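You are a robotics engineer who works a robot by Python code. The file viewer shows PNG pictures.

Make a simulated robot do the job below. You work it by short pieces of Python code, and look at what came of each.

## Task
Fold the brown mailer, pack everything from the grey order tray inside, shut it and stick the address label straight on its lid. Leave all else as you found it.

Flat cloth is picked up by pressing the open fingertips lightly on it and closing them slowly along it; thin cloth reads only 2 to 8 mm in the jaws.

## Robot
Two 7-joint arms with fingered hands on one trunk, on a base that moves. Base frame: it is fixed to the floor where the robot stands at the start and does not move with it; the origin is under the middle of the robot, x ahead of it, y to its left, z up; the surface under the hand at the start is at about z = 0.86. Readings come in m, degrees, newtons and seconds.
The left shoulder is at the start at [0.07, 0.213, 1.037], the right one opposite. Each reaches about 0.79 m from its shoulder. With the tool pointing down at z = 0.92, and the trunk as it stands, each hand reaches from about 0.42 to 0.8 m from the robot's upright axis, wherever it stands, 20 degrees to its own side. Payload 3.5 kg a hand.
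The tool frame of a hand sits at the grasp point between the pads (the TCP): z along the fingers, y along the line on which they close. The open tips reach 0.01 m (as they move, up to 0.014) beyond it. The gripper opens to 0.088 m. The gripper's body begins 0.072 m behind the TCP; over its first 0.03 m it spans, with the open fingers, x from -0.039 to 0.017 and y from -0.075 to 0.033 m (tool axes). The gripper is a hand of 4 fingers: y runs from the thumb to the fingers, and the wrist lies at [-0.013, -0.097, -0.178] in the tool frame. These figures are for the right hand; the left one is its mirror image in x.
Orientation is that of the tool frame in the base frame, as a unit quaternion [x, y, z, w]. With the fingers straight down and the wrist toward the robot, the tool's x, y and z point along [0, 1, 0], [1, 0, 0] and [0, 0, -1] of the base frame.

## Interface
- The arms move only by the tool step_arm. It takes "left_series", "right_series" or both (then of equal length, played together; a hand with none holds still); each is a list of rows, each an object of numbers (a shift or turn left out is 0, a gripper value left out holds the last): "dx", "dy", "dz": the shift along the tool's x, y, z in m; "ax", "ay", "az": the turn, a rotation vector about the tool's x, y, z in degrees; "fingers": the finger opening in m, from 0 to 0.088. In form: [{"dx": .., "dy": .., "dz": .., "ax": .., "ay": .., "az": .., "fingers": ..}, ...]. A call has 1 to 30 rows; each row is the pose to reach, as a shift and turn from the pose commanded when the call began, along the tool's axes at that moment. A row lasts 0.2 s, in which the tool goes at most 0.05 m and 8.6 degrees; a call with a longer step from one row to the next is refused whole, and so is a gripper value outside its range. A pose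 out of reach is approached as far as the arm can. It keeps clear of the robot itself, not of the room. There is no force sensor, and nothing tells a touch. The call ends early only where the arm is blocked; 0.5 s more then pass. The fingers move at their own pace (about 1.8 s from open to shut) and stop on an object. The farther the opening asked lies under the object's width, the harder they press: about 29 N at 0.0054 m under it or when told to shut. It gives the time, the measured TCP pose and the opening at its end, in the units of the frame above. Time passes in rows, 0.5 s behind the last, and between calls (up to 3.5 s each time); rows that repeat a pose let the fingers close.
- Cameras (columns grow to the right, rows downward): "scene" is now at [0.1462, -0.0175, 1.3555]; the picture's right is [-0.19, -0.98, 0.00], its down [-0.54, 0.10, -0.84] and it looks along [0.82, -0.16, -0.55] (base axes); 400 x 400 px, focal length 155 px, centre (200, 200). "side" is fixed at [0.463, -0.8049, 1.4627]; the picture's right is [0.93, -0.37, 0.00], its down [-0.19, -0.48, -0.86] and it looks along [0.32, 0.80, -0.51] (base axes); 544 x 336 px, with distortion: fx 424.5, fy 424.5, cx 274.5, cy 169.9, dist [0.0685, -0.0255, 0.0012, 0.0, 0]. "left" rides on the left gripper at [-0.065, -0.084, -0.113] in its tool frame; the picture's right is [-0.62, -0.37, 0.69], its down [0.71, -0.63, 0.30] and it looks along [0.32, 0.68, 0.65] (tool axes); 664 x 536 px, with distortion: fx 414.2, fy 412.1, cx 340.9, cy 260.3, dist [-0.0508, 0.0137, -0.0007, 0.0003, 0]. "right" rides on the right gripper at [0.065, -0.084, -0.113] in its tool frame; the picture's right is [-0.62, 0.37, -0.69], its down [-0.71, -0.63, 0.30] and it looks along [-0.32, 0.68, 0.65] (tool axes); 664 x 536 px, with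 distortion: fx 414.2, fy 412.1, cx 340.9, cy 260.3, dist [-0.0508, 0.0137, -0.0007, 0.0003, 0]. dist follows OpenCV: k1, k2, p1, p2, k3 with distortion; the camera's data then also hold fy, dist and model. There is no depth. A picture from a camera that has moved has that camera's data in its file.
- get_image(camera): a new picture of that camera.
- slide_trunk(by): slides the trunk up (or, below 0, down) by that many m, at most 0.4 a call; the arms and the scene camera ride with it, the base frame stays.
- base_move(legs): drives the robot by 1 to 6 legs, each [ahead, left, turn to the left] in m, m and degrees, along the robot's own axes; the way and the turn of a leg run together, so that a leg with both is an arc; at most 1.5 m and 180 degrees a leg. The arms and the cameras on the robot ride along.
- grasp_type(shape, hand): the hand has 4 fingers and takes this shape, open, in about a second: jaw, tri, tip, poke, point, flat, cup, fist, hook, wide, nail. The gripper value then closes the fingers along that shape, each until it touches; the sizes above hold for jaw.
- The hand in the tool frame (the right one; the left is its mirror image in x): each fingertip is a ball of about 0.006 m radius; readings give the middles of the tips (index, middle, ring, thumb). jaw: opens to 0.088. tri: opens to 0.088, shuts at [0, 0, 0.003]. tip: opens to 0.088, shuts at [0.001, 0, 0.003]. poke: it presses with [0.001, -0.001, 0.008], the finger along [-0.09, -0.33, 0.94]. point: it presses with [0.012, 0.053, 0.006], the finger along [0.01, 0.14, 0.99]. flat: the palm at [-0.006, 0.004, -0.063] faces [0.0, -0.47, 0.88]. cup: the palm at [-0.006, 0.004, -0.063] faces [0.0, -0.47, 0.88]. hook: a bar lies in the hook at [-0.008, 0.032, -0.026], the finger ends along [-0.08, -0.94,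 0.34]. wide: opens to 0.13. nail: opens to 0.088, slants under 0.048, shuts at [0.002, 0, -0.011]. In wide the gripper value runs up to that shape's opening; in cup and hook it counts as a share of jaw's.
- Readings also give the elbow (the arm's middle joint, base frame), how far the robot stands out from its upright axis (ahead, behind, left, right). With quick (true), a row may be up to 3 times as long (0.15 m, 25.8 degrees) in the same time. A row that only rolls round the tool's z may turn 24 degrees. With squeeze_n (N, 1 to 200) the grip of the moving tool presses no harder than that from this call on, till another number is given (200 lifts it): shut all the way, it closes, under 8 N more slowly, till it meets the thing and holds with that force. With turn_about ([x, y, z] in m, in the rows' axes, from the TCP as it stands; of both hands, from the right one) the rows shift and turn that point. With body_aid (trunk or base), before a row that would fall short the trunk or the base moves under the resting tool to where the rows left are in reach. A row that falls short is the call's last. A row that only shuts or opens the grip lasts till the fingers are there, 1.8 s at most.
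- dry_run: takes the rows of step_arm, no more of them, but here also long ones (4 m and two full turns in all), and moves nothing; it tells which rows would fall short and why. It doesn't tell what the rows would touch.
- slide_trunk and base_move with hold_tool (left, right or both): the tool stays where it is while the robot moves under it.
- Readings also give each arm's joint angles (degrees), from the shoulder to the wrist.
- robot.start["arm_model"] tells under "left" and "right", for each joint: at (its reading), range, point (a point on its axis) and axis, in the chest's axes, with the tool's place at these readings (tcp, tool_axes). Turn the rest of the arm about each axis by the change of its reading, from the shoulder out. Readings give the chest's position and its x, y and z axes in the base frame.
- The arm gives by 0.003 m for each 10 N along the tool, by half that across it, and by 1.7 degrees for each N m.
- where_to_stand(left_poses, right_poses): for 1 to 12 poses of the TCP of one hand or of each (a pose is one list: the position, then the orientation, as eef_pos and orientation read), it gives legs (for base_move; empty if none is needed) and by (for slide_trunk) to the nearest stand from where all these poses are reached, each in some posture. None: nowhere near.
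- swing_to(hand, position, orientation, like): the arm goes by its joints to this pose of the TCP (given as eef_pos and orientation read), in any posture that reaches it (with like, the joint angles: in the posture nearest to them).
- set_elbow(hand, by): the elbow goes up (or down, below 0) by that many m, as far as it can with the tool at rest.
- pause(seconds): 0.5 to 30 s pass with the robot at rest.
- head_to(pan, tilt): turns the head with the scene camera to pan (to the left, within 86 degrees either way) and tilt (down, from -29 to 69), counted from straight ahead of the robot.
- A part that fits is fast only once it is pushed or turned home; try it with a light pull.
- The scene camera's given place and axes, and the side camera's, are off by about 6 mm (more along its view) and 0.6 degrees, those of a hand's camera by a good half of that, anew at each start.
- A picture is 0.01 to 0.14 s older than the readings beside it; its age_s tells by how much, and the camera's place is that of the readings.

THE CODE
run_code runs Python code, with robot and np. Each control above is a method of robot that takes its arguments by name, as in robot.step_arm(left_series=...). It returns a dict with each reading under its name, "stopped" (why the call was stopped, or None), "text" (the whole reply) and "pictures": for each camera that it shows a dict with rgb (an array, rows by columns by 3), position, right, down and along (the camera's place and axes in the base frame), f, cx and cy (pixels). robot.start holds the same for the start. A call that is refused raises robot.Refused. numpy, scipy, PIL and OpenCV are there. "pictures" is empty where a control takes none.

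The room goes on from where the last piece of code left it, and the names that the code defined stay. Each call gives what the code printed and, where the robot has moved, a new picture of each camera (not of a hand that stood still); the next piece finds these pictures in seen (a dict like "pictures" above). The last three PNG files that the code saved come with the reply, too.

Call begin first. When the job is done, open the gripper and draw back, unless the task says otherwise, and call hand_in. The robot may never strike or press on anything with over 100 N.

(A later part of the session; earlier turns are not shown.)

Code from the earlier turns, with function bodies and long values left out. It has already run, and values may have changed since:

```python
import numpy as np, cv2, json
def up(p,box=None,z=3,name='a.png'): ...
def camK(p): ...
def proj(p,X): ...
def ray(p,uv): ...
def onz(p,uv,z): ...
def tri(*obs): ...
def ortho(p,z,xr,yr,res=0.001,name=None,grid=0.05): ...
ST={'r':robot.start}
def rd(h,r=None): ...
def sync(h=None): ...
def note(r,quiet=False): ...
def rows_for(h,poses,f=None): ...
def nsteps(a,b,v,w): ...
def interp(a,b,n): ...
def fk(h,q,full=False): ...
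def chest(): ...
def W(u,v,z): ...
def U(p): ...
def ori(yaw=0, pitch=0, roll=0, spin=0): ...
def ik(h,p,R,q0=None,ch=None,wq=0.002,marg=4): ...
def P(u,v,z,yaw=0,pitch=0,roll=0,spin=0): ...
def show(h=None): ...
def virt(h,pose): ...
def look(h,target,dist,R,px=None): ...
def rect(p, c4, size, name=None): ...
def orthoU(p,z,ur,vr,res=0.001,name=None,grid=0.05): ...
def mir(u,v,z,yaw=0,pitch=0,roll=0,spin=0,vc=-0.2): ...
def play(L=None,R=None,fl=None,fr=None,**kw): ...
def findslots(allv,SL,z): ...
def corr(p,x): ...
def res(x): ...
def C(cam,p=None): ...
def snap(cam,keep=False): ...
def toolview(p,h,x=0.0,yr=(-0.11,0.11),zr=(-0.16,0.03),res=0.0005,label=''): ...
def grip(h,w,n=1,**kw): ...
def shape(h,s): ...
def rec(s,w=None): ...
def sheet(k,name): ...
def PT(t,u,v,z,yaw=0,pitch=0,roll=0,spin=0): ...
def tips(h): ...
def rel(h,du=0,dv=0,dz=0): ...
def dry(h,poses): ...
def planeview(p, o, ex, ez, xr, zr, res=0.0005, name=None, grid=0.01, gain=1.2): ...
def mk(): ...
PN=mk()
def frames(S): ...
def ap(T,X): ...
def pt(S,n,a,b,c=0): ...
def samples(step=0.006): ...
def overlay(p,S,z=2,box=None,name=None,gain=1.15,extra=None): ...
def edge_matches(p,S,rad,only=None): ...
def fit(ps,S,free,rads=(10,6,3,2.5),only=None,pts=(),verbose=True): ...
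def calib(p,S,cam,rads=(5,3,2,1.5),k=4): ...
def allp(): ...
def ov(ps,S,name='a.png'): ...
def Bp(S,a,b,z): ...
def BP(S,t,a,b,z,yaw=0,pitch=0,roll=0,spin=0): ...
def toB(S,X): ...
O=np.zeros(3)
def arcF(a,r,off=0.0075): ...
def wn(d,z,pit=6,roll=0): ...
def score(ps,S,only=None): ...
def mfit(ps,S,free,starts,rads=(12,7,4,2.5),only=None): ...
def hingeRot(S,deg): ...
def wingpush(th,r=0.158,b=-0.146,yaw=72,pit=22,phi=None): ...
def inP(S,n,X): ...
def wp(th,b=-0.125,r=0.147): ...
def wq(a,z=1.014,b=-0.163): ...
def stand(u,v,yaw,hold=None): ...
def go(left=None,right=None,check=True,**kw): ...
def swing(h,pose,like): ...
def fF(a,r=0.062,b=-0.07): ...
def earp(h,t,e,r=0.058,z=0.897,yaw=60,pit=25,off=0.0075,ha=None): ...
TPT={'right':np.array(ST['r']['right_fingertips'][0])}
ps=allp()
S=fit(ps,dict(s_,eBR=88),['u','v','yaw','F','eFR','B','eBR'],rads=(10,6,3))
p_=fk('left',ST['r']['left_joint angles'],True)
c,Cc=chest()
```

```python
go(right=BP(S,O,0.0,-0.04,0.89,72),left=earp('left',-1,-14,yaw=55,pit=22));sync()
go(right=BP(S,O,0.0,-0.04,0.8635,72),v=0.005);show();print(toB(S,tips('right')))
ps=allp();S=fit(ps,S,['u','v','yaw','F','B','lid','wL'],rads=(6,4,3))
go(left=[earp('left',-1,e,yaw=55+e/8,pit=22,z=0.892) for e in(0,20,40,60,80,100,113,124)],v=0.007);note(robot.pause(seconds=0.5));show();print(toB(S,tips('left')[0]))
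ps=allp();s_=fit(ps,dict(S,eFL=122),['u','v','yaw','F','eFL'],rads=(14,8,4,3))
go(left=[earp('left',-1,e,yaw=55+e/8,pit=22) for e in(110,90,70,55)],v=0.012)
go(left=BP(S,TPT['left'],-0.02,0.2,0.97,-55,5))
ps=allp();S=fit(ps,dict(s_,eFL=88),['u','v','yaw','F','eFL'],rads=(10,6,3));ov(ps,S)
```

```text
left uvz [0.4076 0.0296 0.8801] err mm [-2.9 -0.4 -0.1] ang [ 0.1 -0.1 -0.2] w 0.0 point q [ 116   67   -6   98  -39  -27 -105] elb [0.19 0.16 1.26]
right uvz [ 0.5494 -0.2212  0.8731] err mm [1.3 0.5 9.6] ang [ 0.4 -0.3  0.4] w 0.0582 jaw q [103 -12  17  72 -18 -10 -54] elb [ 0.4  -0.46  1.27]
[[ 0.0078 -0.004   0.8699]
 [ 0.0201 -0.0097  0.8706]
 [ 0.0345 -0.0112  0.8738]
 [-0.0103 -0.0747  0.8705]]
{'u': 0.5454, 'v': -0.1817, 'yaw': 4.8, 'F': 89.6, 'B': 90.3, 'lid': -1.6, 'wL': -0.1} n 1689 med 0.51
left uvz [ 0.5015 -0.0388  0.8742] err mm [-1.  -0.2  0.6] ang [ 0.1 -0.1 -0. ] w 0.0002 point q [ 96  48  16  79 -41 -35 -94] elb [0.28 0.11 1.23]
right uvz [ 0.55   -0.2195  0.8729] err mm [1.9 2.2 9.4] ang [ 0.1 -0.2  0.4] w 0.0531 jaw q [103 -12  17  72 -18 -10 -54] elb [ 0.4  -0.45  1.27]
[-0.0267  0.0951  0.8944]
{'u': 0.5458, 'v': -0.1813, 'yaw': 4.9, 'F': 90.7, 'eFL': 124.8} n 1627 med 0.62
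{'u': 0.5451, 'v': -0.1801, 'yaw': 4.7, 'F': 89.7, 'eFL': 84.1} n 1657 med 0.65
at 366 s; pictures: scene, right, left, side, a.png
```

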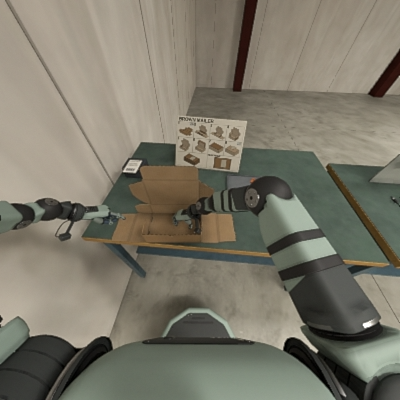

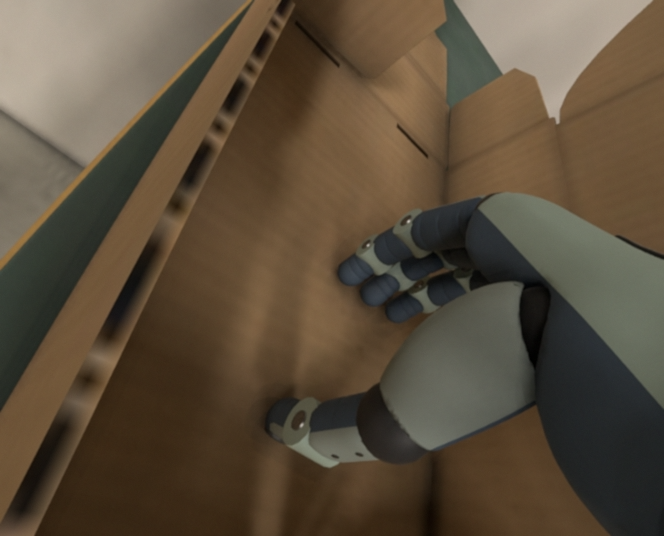

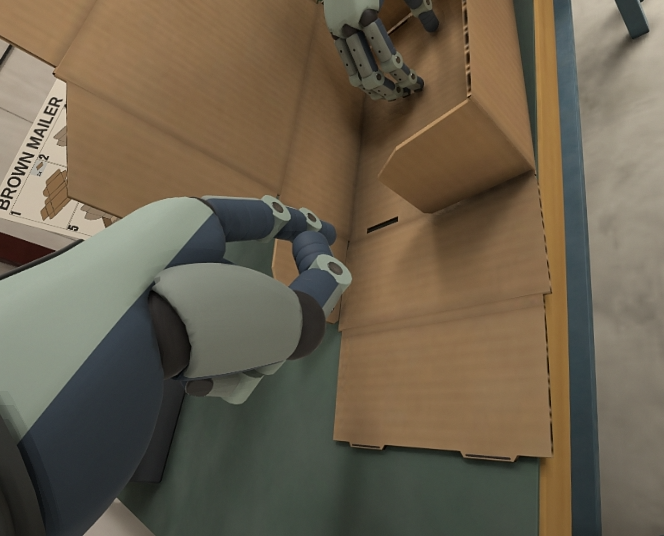

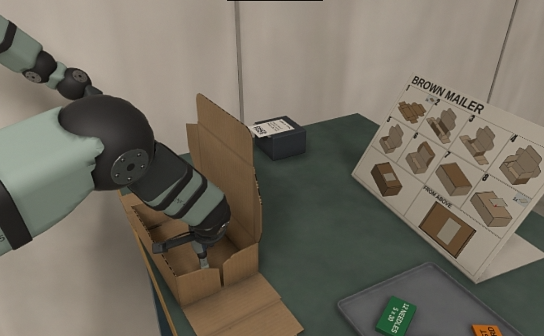

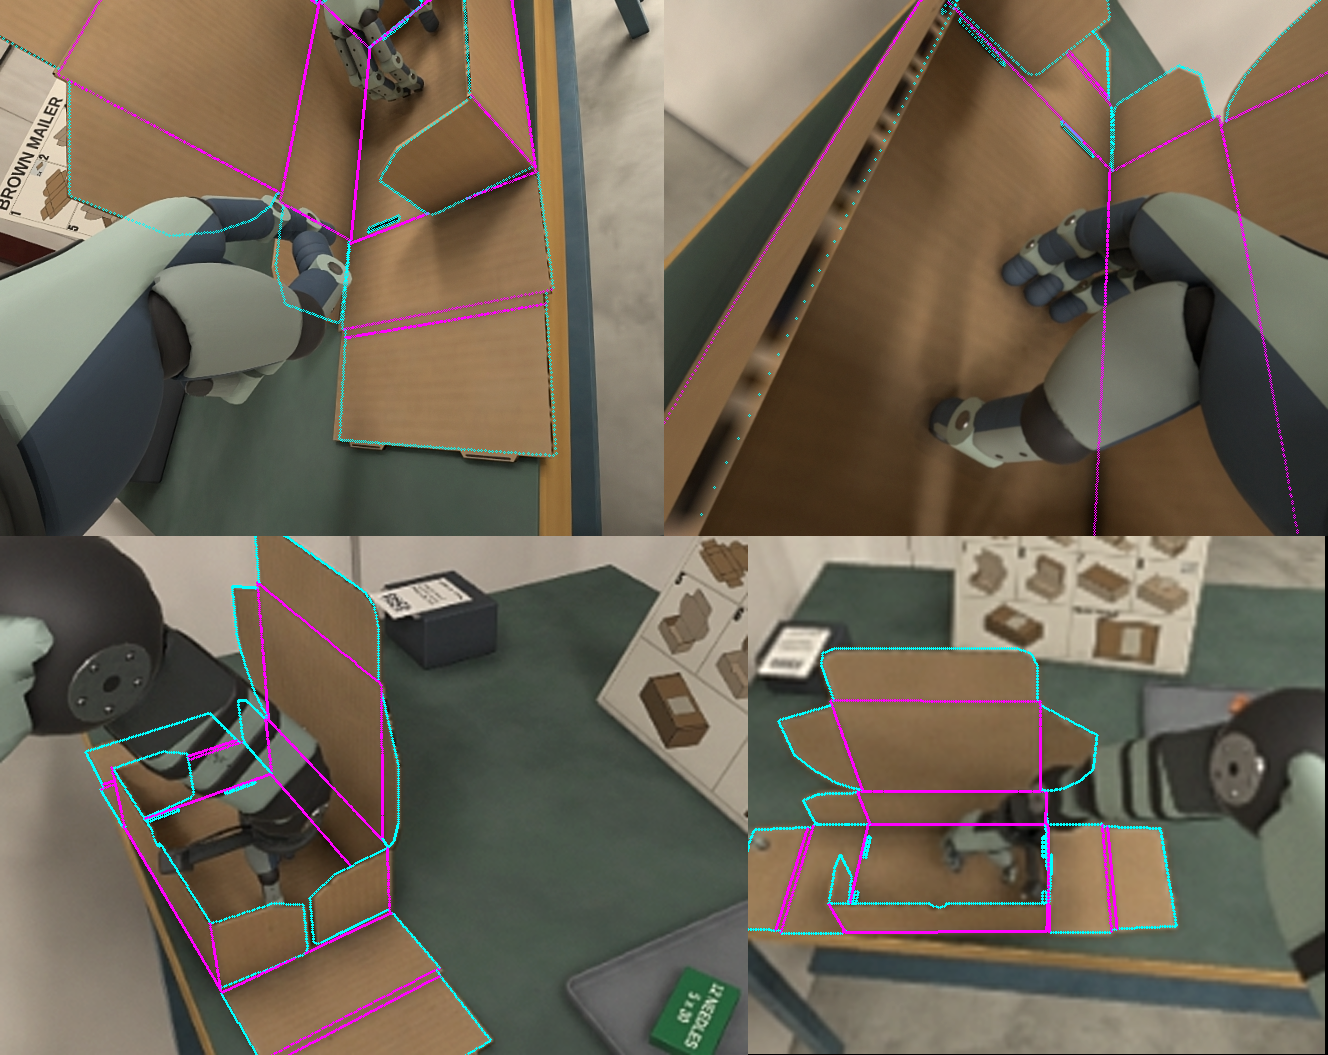

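```python
path=[BP(S,TPT['left'],0.06,0.235,0.91,-58,15),BP(S,TPT['left'],0.098,0.218,0.898,-60,15),earp('left',1,-8,yaw=62,pit=15,ha=0.08,z=0.892)]
try:
    go(left=path)
except RuntimeError as e:
    go(right=rel('right',dz=0.015),v=0.005);stand(0.09,-0.325,4.4,'both');go(right=BP(S,O,0.0,-0.04,0.8645,72),v=0.005);go(left=path)
sync('left');show()
ps=allp();S=fit(ps,S,['u','v','yaw','B'],rads=(6,3));ov(ps,S)
```

```text
left uvz [0.6063 0.0543 0.879 ] err mm [0. 0. 0.] ang [0. 0. 0.] w 0.0002 point q [ 76  40  42  31 -34 -58 -77] elb [0.3  0.08 1.15]
right uvz [ 0.5499 -0.2192  0.8728] err mm [1.8 2.5 9.3] ang [ 0.1 -0.2  0.4] w 0.0543 jaw q [105 -12  18  74 -18 -10 -53] elb [ 0.4  -0.45  1.27]
{'u': 0.5448, 'v': -0.1811, 'yaw': 5.0, 'B': 90.1} n 1409 med 0.58
at 369 s; pictures: scene, left, side, a.png
```

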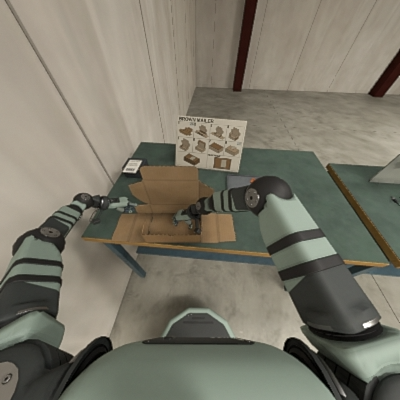

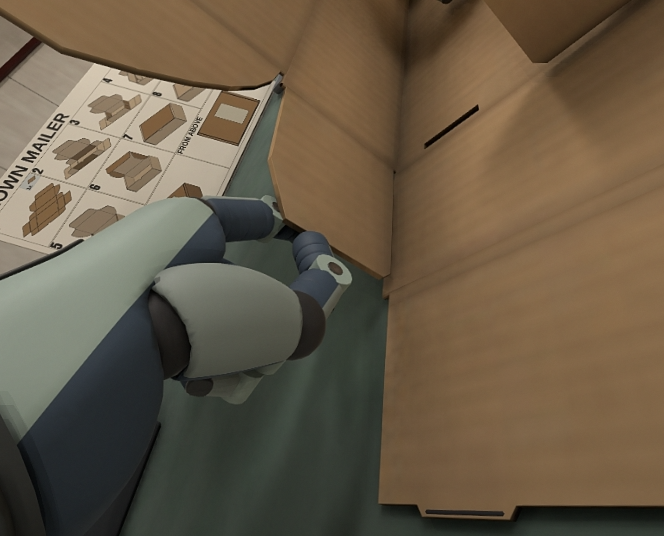

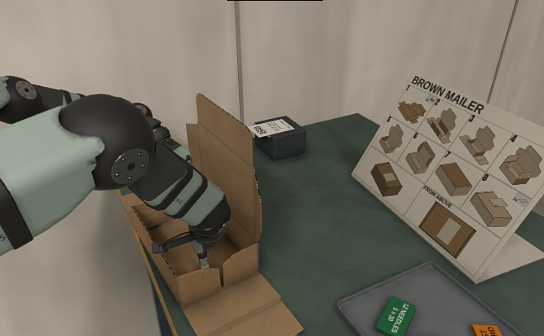

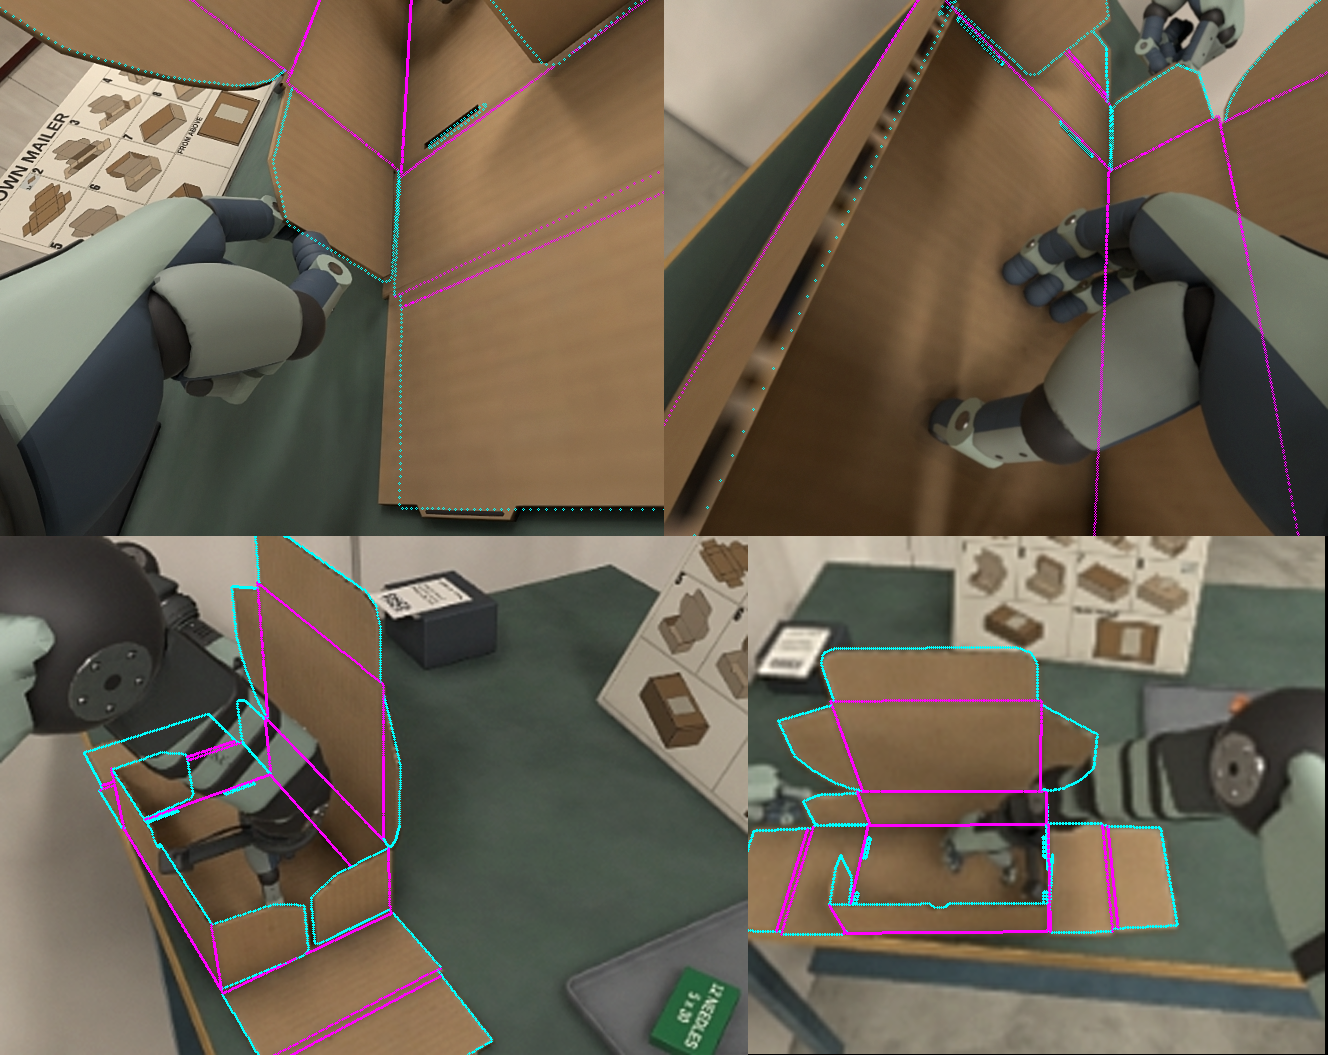

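```python
for s,n in((1,'L'),(-1,'R')): PN['i'+n]['poly']=np.array([(-.0755,s*.207,0),(-.073,s*.28,0),(.0758,s*.28,0),(.0758,s*.207,0)])
SMP=samples();SMF=samples(0.002)
go(left=[earp('left',1,e,yaw=62,pit=15+min(e,60)/10,ha=0.079,z=0.892) for e in(0,20,40,60,80,100,113,124)],v=0.007);note(robot.pause(seconds=0.5));show();print(toB(S,tips('left')[0]))
ps=allp();s_=fit(ps,dict(S,eBL=122),['u','v','yaw','B','eBL'],rads=(14,8,4,3))
go(left=[earp('left',1,e,yaw=62,pit=20,ha=0.079) for e in(110,90,70,55)],v=0.012)
go(left=BP(S,TPT['left'],0.0,0.2,0.98,-55,5))
ps=allp();S=fit(ps,dict(s_,eBL=86),['u','v','yaw','F','eFL','B','eBL','lid','wL'],rads=(10,6,3));ov(ps,S)
```

```text
left uvz [ 0.5454 -0.0337  0.8754] err mm [0.1 1.9 1. ] ang [ 0.2 -0.2  0.3] w 0.0803 point q [ 98  44  15  76 -41 -27 -85] elb [0.29 0.1  1.23]
right uvz [ 0.5499 -0.2193  0.8728] err mm [1.8 2.4 9.3] ang [ 0.1 -0.2  0.4] w 0.0543 jaw q [105 -12  18  74 -18 -10 -53] elb [ 0.4  -0.45  1.27]
[0.0258 0.0977 0.8956]
{'u': 0.545, 'v': -0.1817, 'yaw': 4.9, 'B': 91.8, 'eBL': 123.1} n 1445 med 0.59
{'u': 0.5451, 'v': -0.1812, 'yaw': 4.8, 'F': 90.0, 'eFL': 86.4, 'B': 90.4, 'eBL': 86.8, 'lid': 0.3, 'wL': 1.2} n 1651 med 0.64
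at 378 s; pictures: scene, left, side, a.png
```

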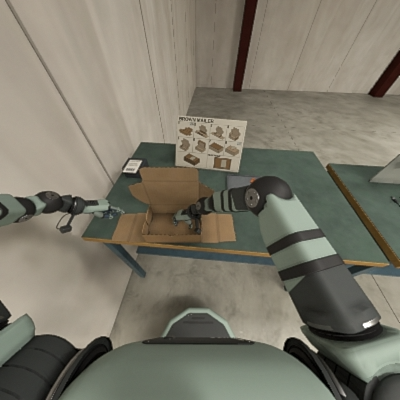

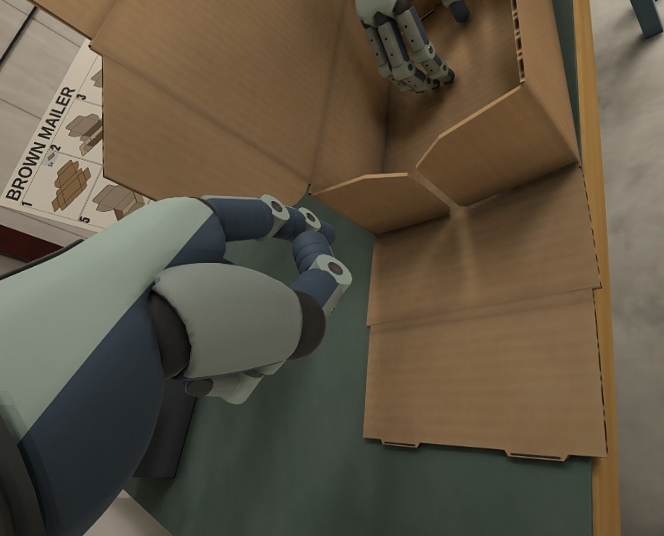

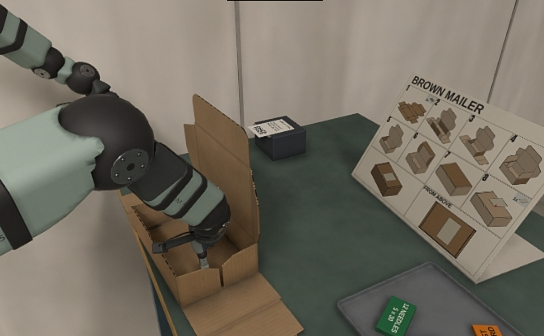

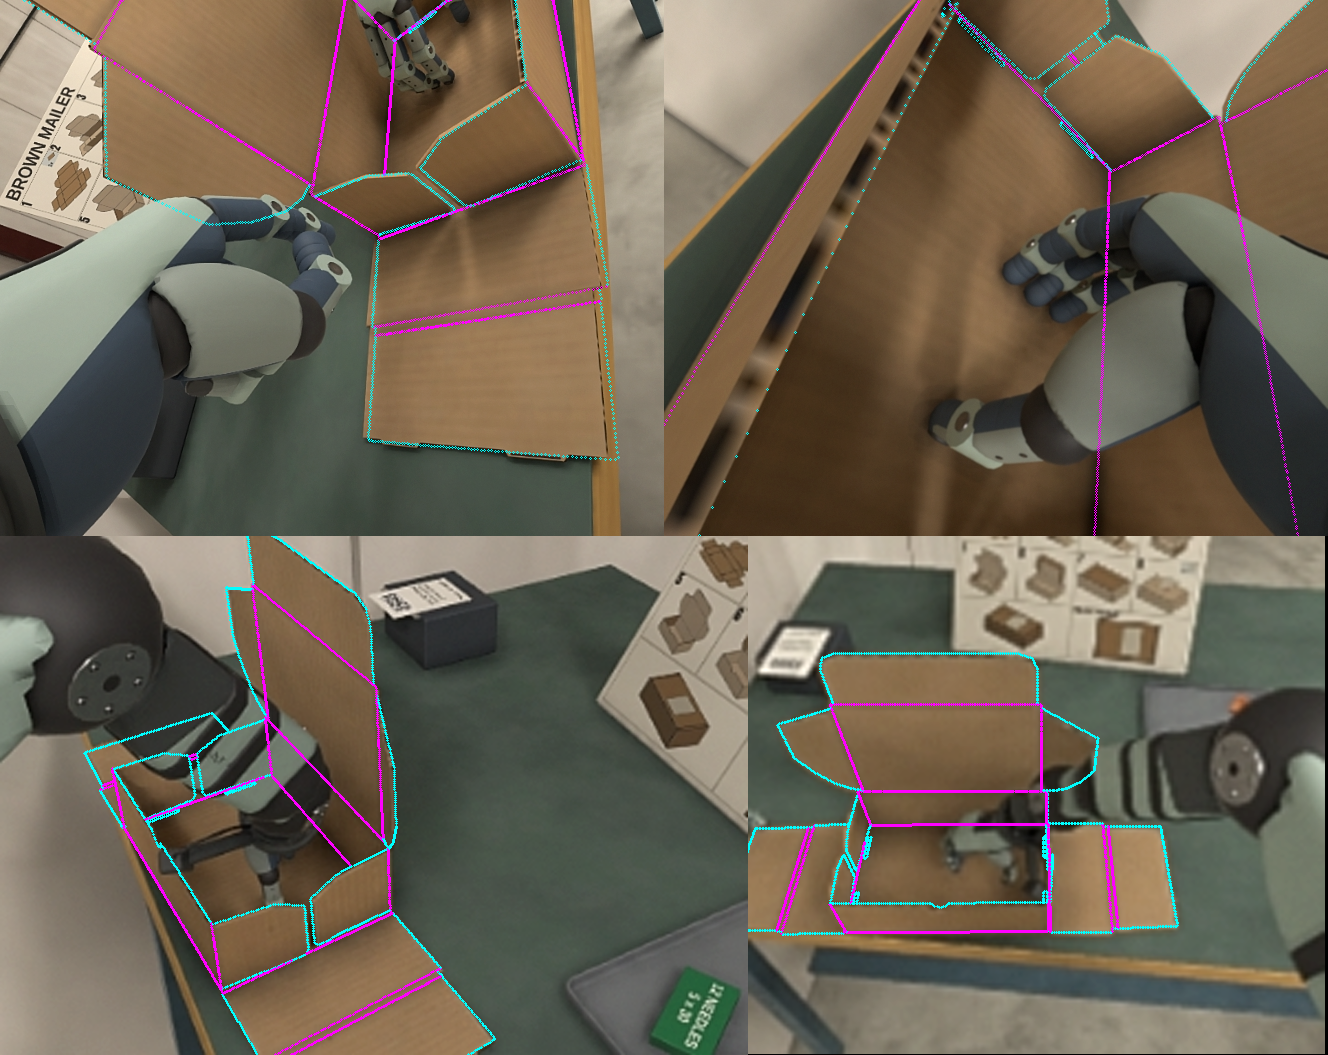

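```python
TL=TPT['left']
go(left=[BP(S,TL,0.03,0.125,1.0,-45,15),BP(S,TL,0.06,0.105,1.0,-45,15)],v=0.015)
go(left=BP(S,TL,0.112,0.105,0.997,-45,15),v=0.007)
go(left=[BP(S,TL,0.04,0.115,1.0,-45,15),BP(S,TL,0.0,0.2,0.98,-50,5)],v=0.015)
ps=allp();S=fit(ps,dict(S,B=85),['u','v','yaw','B','eBL','lid','wL'],rads=(10,6,3))
orthoU(ps[0],0.862,(0.42,0.54),(-0.08,0.14),0.00025,'b.png',0.01)
go(left=[BP(S,TL,-0.10,0.255,0.93,-28,30),BP(S,TL,-0.10,0.255,0.846,-28,35)]);sync('left');show();print(tips('left')[0]);ov(ps,S)
```

```text
{'u': 0.5453, 'v': -0.1805, 'yaw': 4.7, 'B': 83.9, 'eBL': 86.2, 'lid': -0.2, 'wL': 1.6} n 1701 med 0.68
left uvz [0.3877 0.0918 0.8173] err mm [0. 0. 0.] ang [0. 0. 0.] w 0.0803 point q [ 152  104  -32   90  -32  -27 -116] elb [0.05 0.16 1.13]
right uvz [ 0.5498 -0.2193  0.8728] err mm [1.7 2.3 9.3] ang [ 0.1 -0.2  0.4] w 0.0547 jaw q [104 -12  18  73 -18 -11 -53] elb [ 0.4  -0.45  1.27]
[0.4233 0.0639 0.8478]
at 387 s; pictures: scene, left, side, b.png, a.png
```

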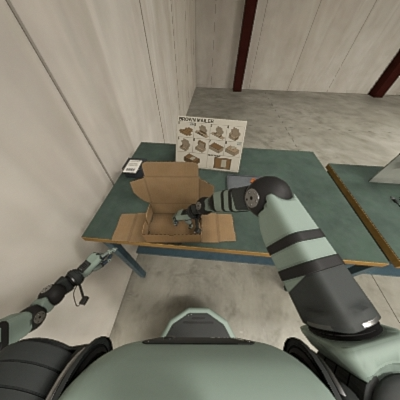

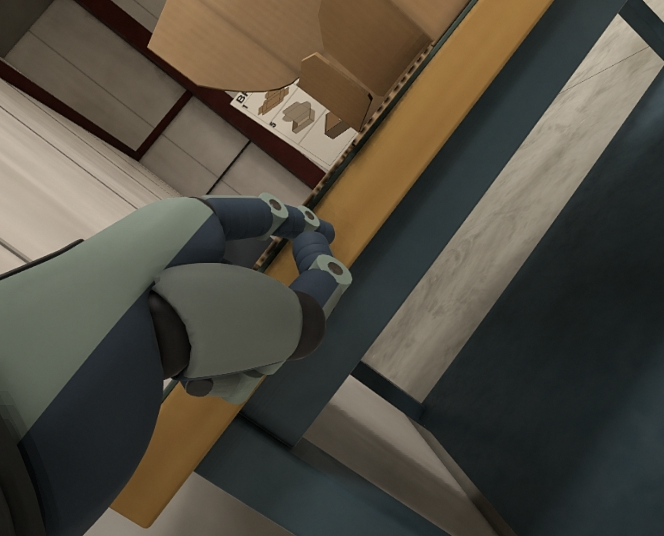

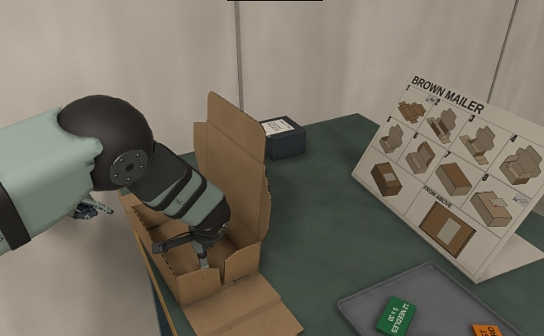

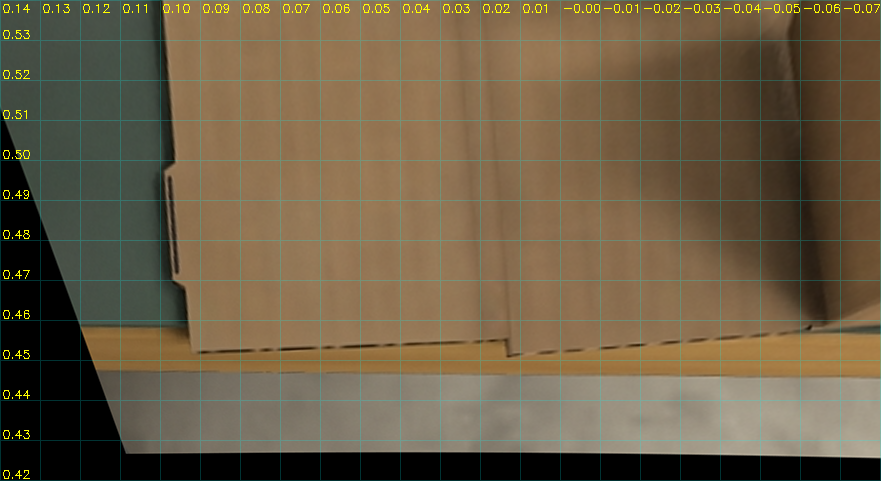

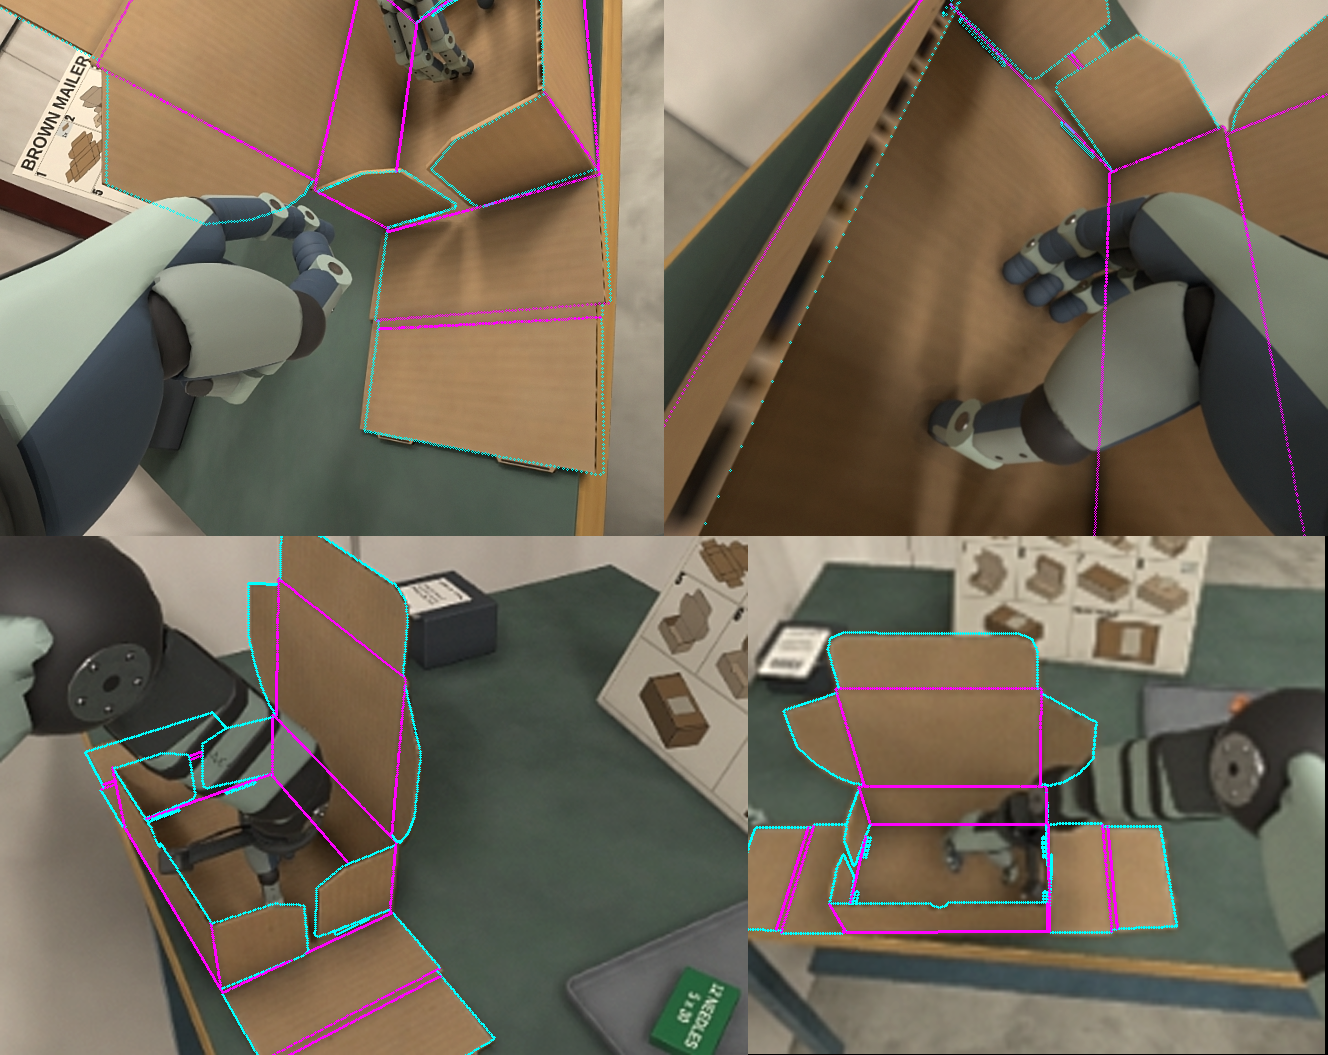

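```python
r=note(robot.set_elbow(hand='left',by=0.15));show('left')
def sidep(h,th,a=-0.062,r=0.13,yaw=28,pit=35,off=0.0075):
    s=1 if h=='left' else -1;t=np.radians(th)
    return BP(S,TPT[h],a,s*(0.1245+r*np.cos(t)+off*np.sin(t)),0.861+r*np.sin(t)-off*np.cos(t),-s*yaw,pit)
y0=S['yaw']-28
p1=[PT(TL,0.44,0.068,0.843,y0,35),PT(TL,0.4505,0.068,0.843,y0,35),PT(TL,0.4505,0.068,0.872,y0,35)]
p2=[sidep('left',12,-0.066),sidep('left',20,-0.06),sidep('left',32,-0.058,pit=33),sidep('left',45,-0.058,pit=30)]
dry('left',p1+p2+[sidep('left',70,-0.058,pit=25),sidep('left',90,-0.058,pit=20)])
```

```text
left uvz [0.3874 0.0909 0.8168] err mm [-0.3 -0.9 -0.5] ang [-0.   0.   0.2] w 0.0803 point q [ 161  102  -44   90  -37  -25 -113] elb [0.06 0.16 1.14]
every row is in reach
left fingertips at the last pose, as now bent (base frame): [[0.48, 0.003, 0.993], [0.417, 0.042, 1.018], [0.417, 0.055, 1.021], [0.447, 0.009, 1.004]]
at 388 s; pictures: scene, side
```

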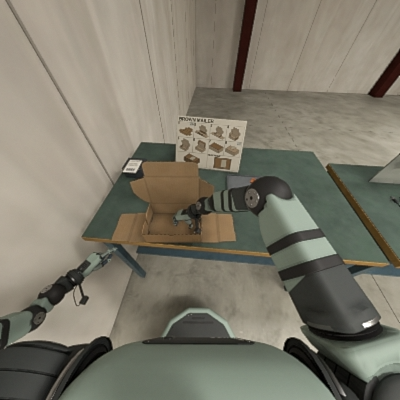

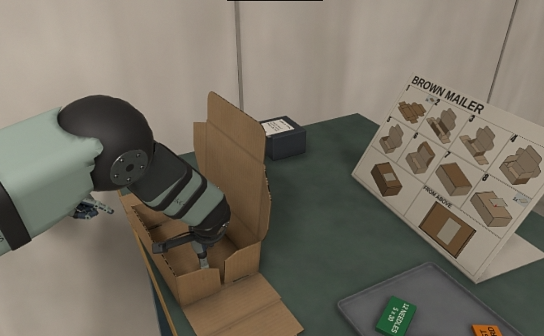

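```python
go(left=p1,v=0.005);print(tips('left')[0]);go(left=p2,v=0.007);show()
ps=allp();s_=fit(ps,dict(S,oL=42,sL=6,iL=6),['u','v','yaw','oL','sL','iL'],rads=(16,10,6,3));ov(ps,s_)
```

```text
[0.4491 0.0689 0.8713]
left uvz [0.432  0.0668 0.9231] err mm [1.3 2.2 0.7] ang [ 0.  -0.1  0.1] w 0.0803 point q [ 146   74  -31  110  -42   -7 -100] elb [0.12 0.18 1.27]
right uvz [ 0.5503 -0.2195  0.8726] err mm [2.2 2.2 9.1] ang [ 0.1 -0.2  0.4] w 0.0561 jaw q [105 -12  18  74 -18 -11 -53] elb [ 0.4  -0.45  1.27]
{'u': 0.5472, 'v': -0.1791, 'yaw': 3.1, 'oL': 44.3, 'sL': -2.5, 'iL': 11.8} n 1820 med 0.65
at 395 s; pictures: scene, left, side, a.png
```

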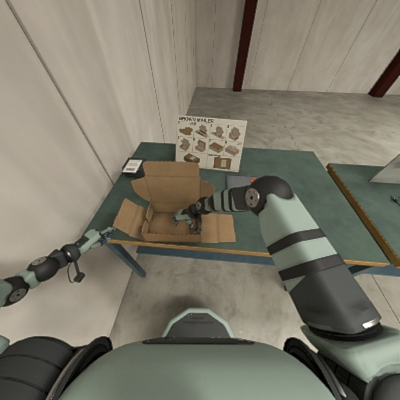

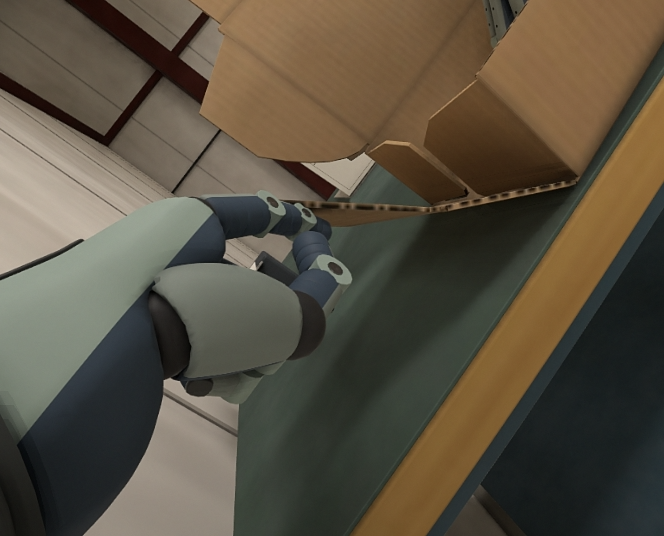

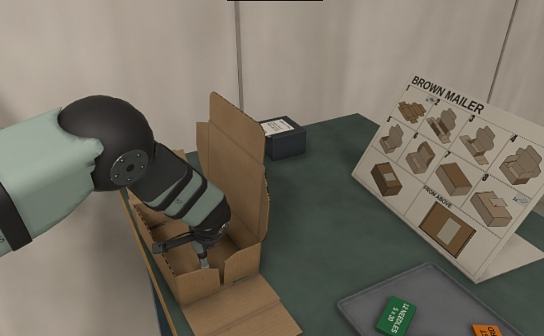

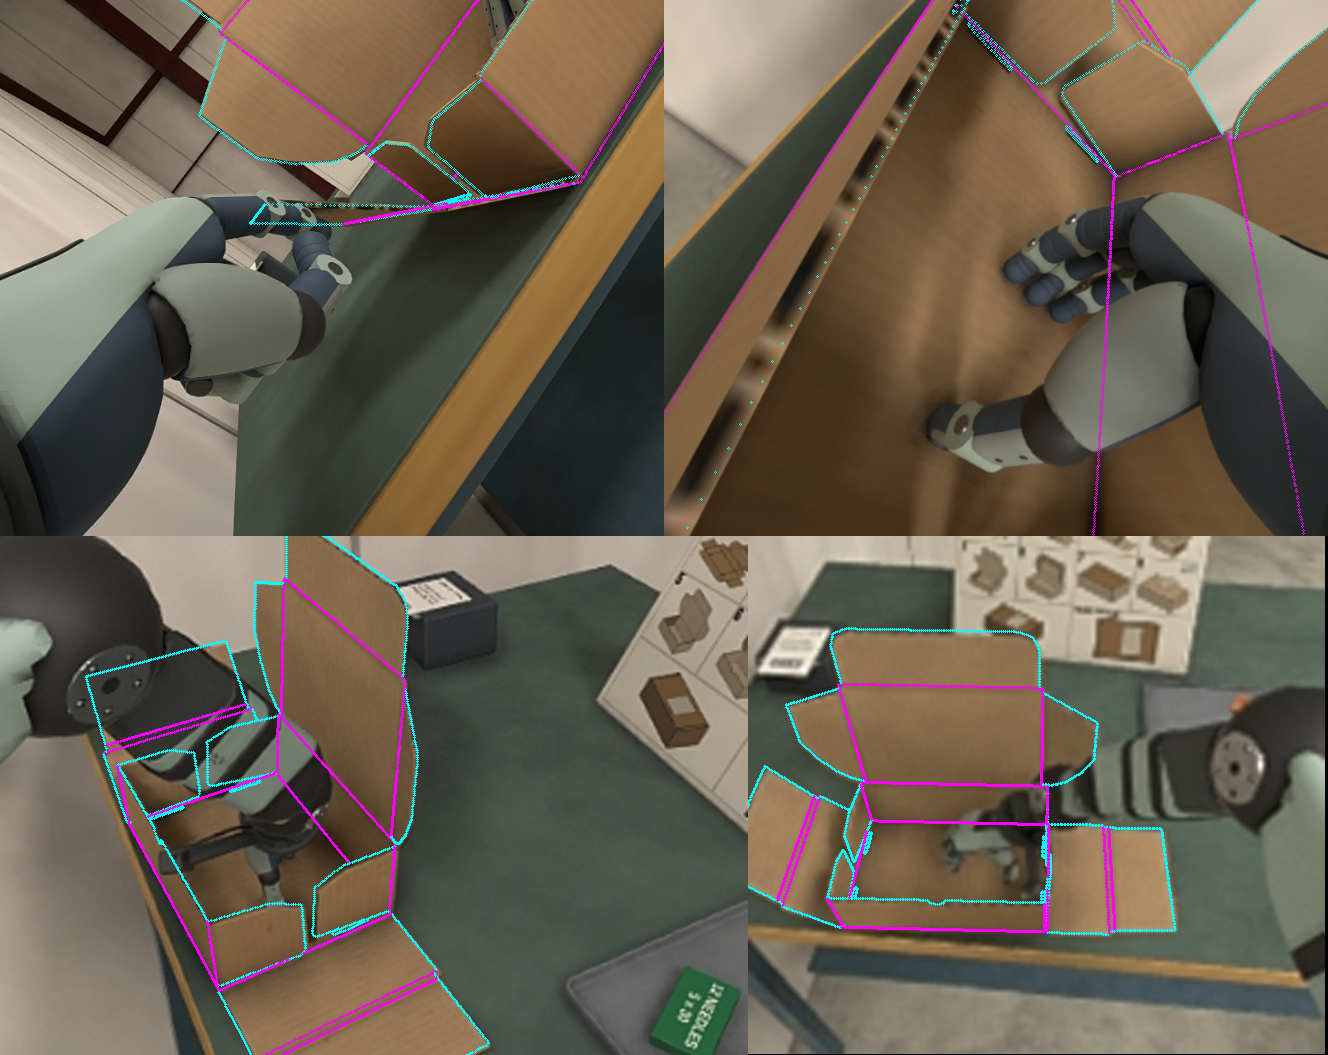

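```python
S=dict(s_,sL=4,iL=5)
go(left=[sidep('left',th,-0.052,yaw=28+(th-45)/3,pit=30-(th-45)/5) for th in(55,65,75,85,93)],v=0.007);show()
ps=allp();s_=fit(ps,dict(S,oL=87,sL=6,iL=6),['u','v','yaw','oL','sL','iL','B','F'],rads=(16,10,6,3));ov(ps,s_)
```

```text
left uvz [ 0.458  -0.0136  0.9746] err mm [0.2 1.7 0.4] ang [-0.1 -0.   0.3] w 0.0003 point q [145  56 -18 117 -30 -10 -92] elb [0.18 0.14 1.34]
right uvz [ 0.5502 -0.2195  0.8727] err mm [2.1 2.2 9.2] ang [ 0.1 -0.2  0.4] w 0.0561 jaw q [105 -12  18  74 -18 -10 -53] elb [ 0.4  -0.45  1.27]
{'u': 0.5486, 'v': -0.18, 'yaw': 3.0, 'oL': 85.9, 'sL': 10.9, 'iL': 3.8, 'B': 84.8, 'F': 89.3} n 1900 med 0.63
at 399 s; pictures: scene, left, side, a.png
```

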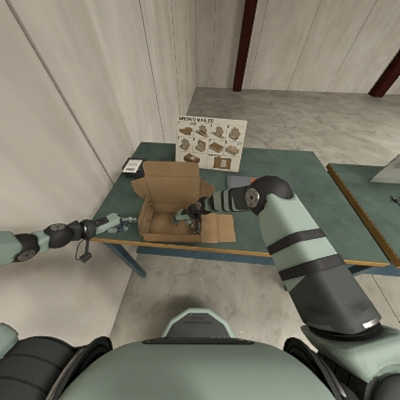

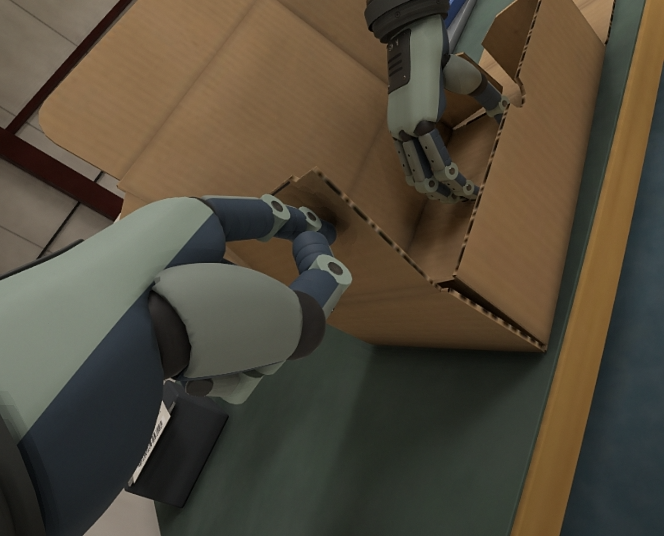

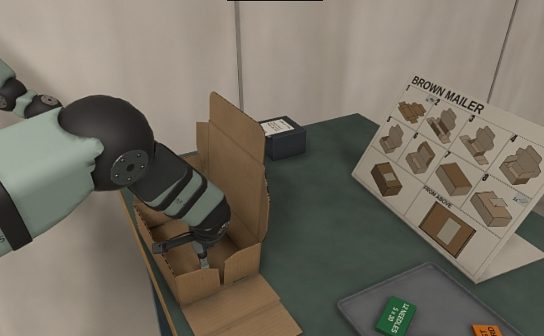

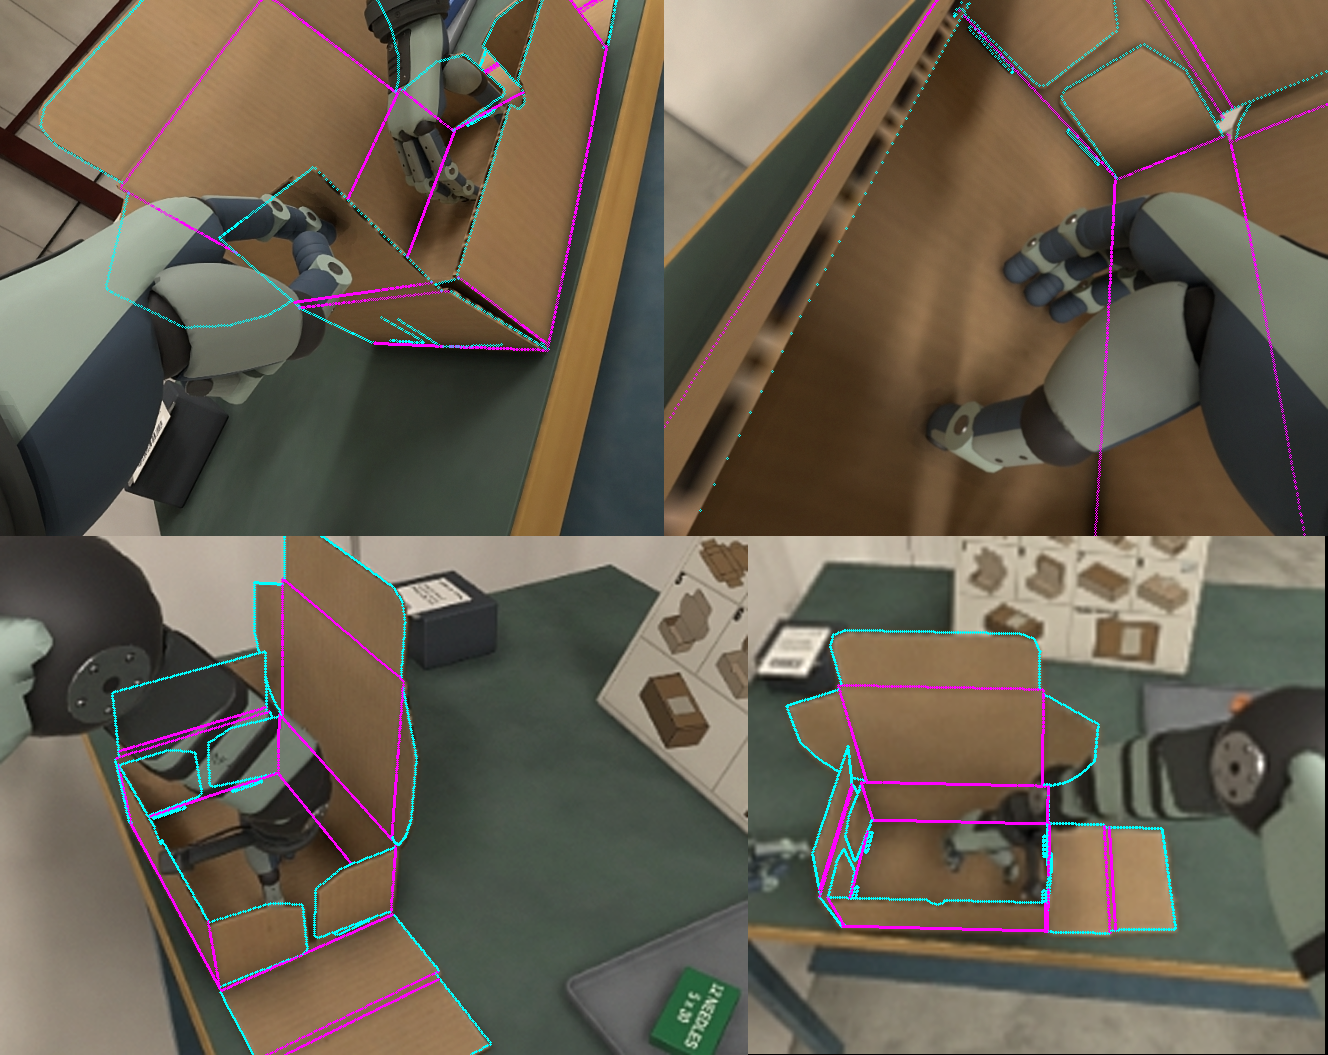

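```python
S=dict(s_)
def inp(psi,s=1,rho=0.053,off=0.0075):
    p=np.radians(psi);return s*(0.1225-rho*np.sin(p)+off*np.cos(p)),0.940+rho*np.cos(p)+off*np.sin(p)
def inpose(h,psi,a=-0.045,yaw=48,pit=None):
    s=1 if h=='left' else -1;b,z=inp(psi,s);return BP(S,TPT[h],a,b,z,-s*yaw,20-psi/7 if pit is None else pit)
go(left=[inpose('left',p) for p in(20,35,50,65,80,95)],v=0.006);show()
ps=allp();s_=fit(ps,dict(S,oL=89,sL=50,iL=44),['u','v','yaw','oL','sL','iL','B','F'],rads=(16,10,6,3));ov(ps,s_)
```

```text
left uvz [ 0.4717 -0.0665  0.94  ] err mm [1.2 1.4 1.5] ang [-0.4 -0.1  0.3] w 0.0003 point q [133  40  -4 117 -21  -3 -82] elb [0.26 0.09 1.36]
right uvz [ 0.5502 -0.2195  0.8727] err mm [2.1 2.2 9.2] ang [ 0.1 -0.2  0.4] w 0.056 jaw q [105 -12  18  74 -18 -10 -53] elb [ 0.4  -0.46  1.27]
{'u': 0.5476, 'v': -0.1808, 'yaw': 3.1, 'oL': 90.9, 'sL': 72.5, 'iL': 15.3, 'B': 84.6, 'F': 89.7} n 1854 med 0.6
at 403 s; pictures: scene, left, side, a.png
```

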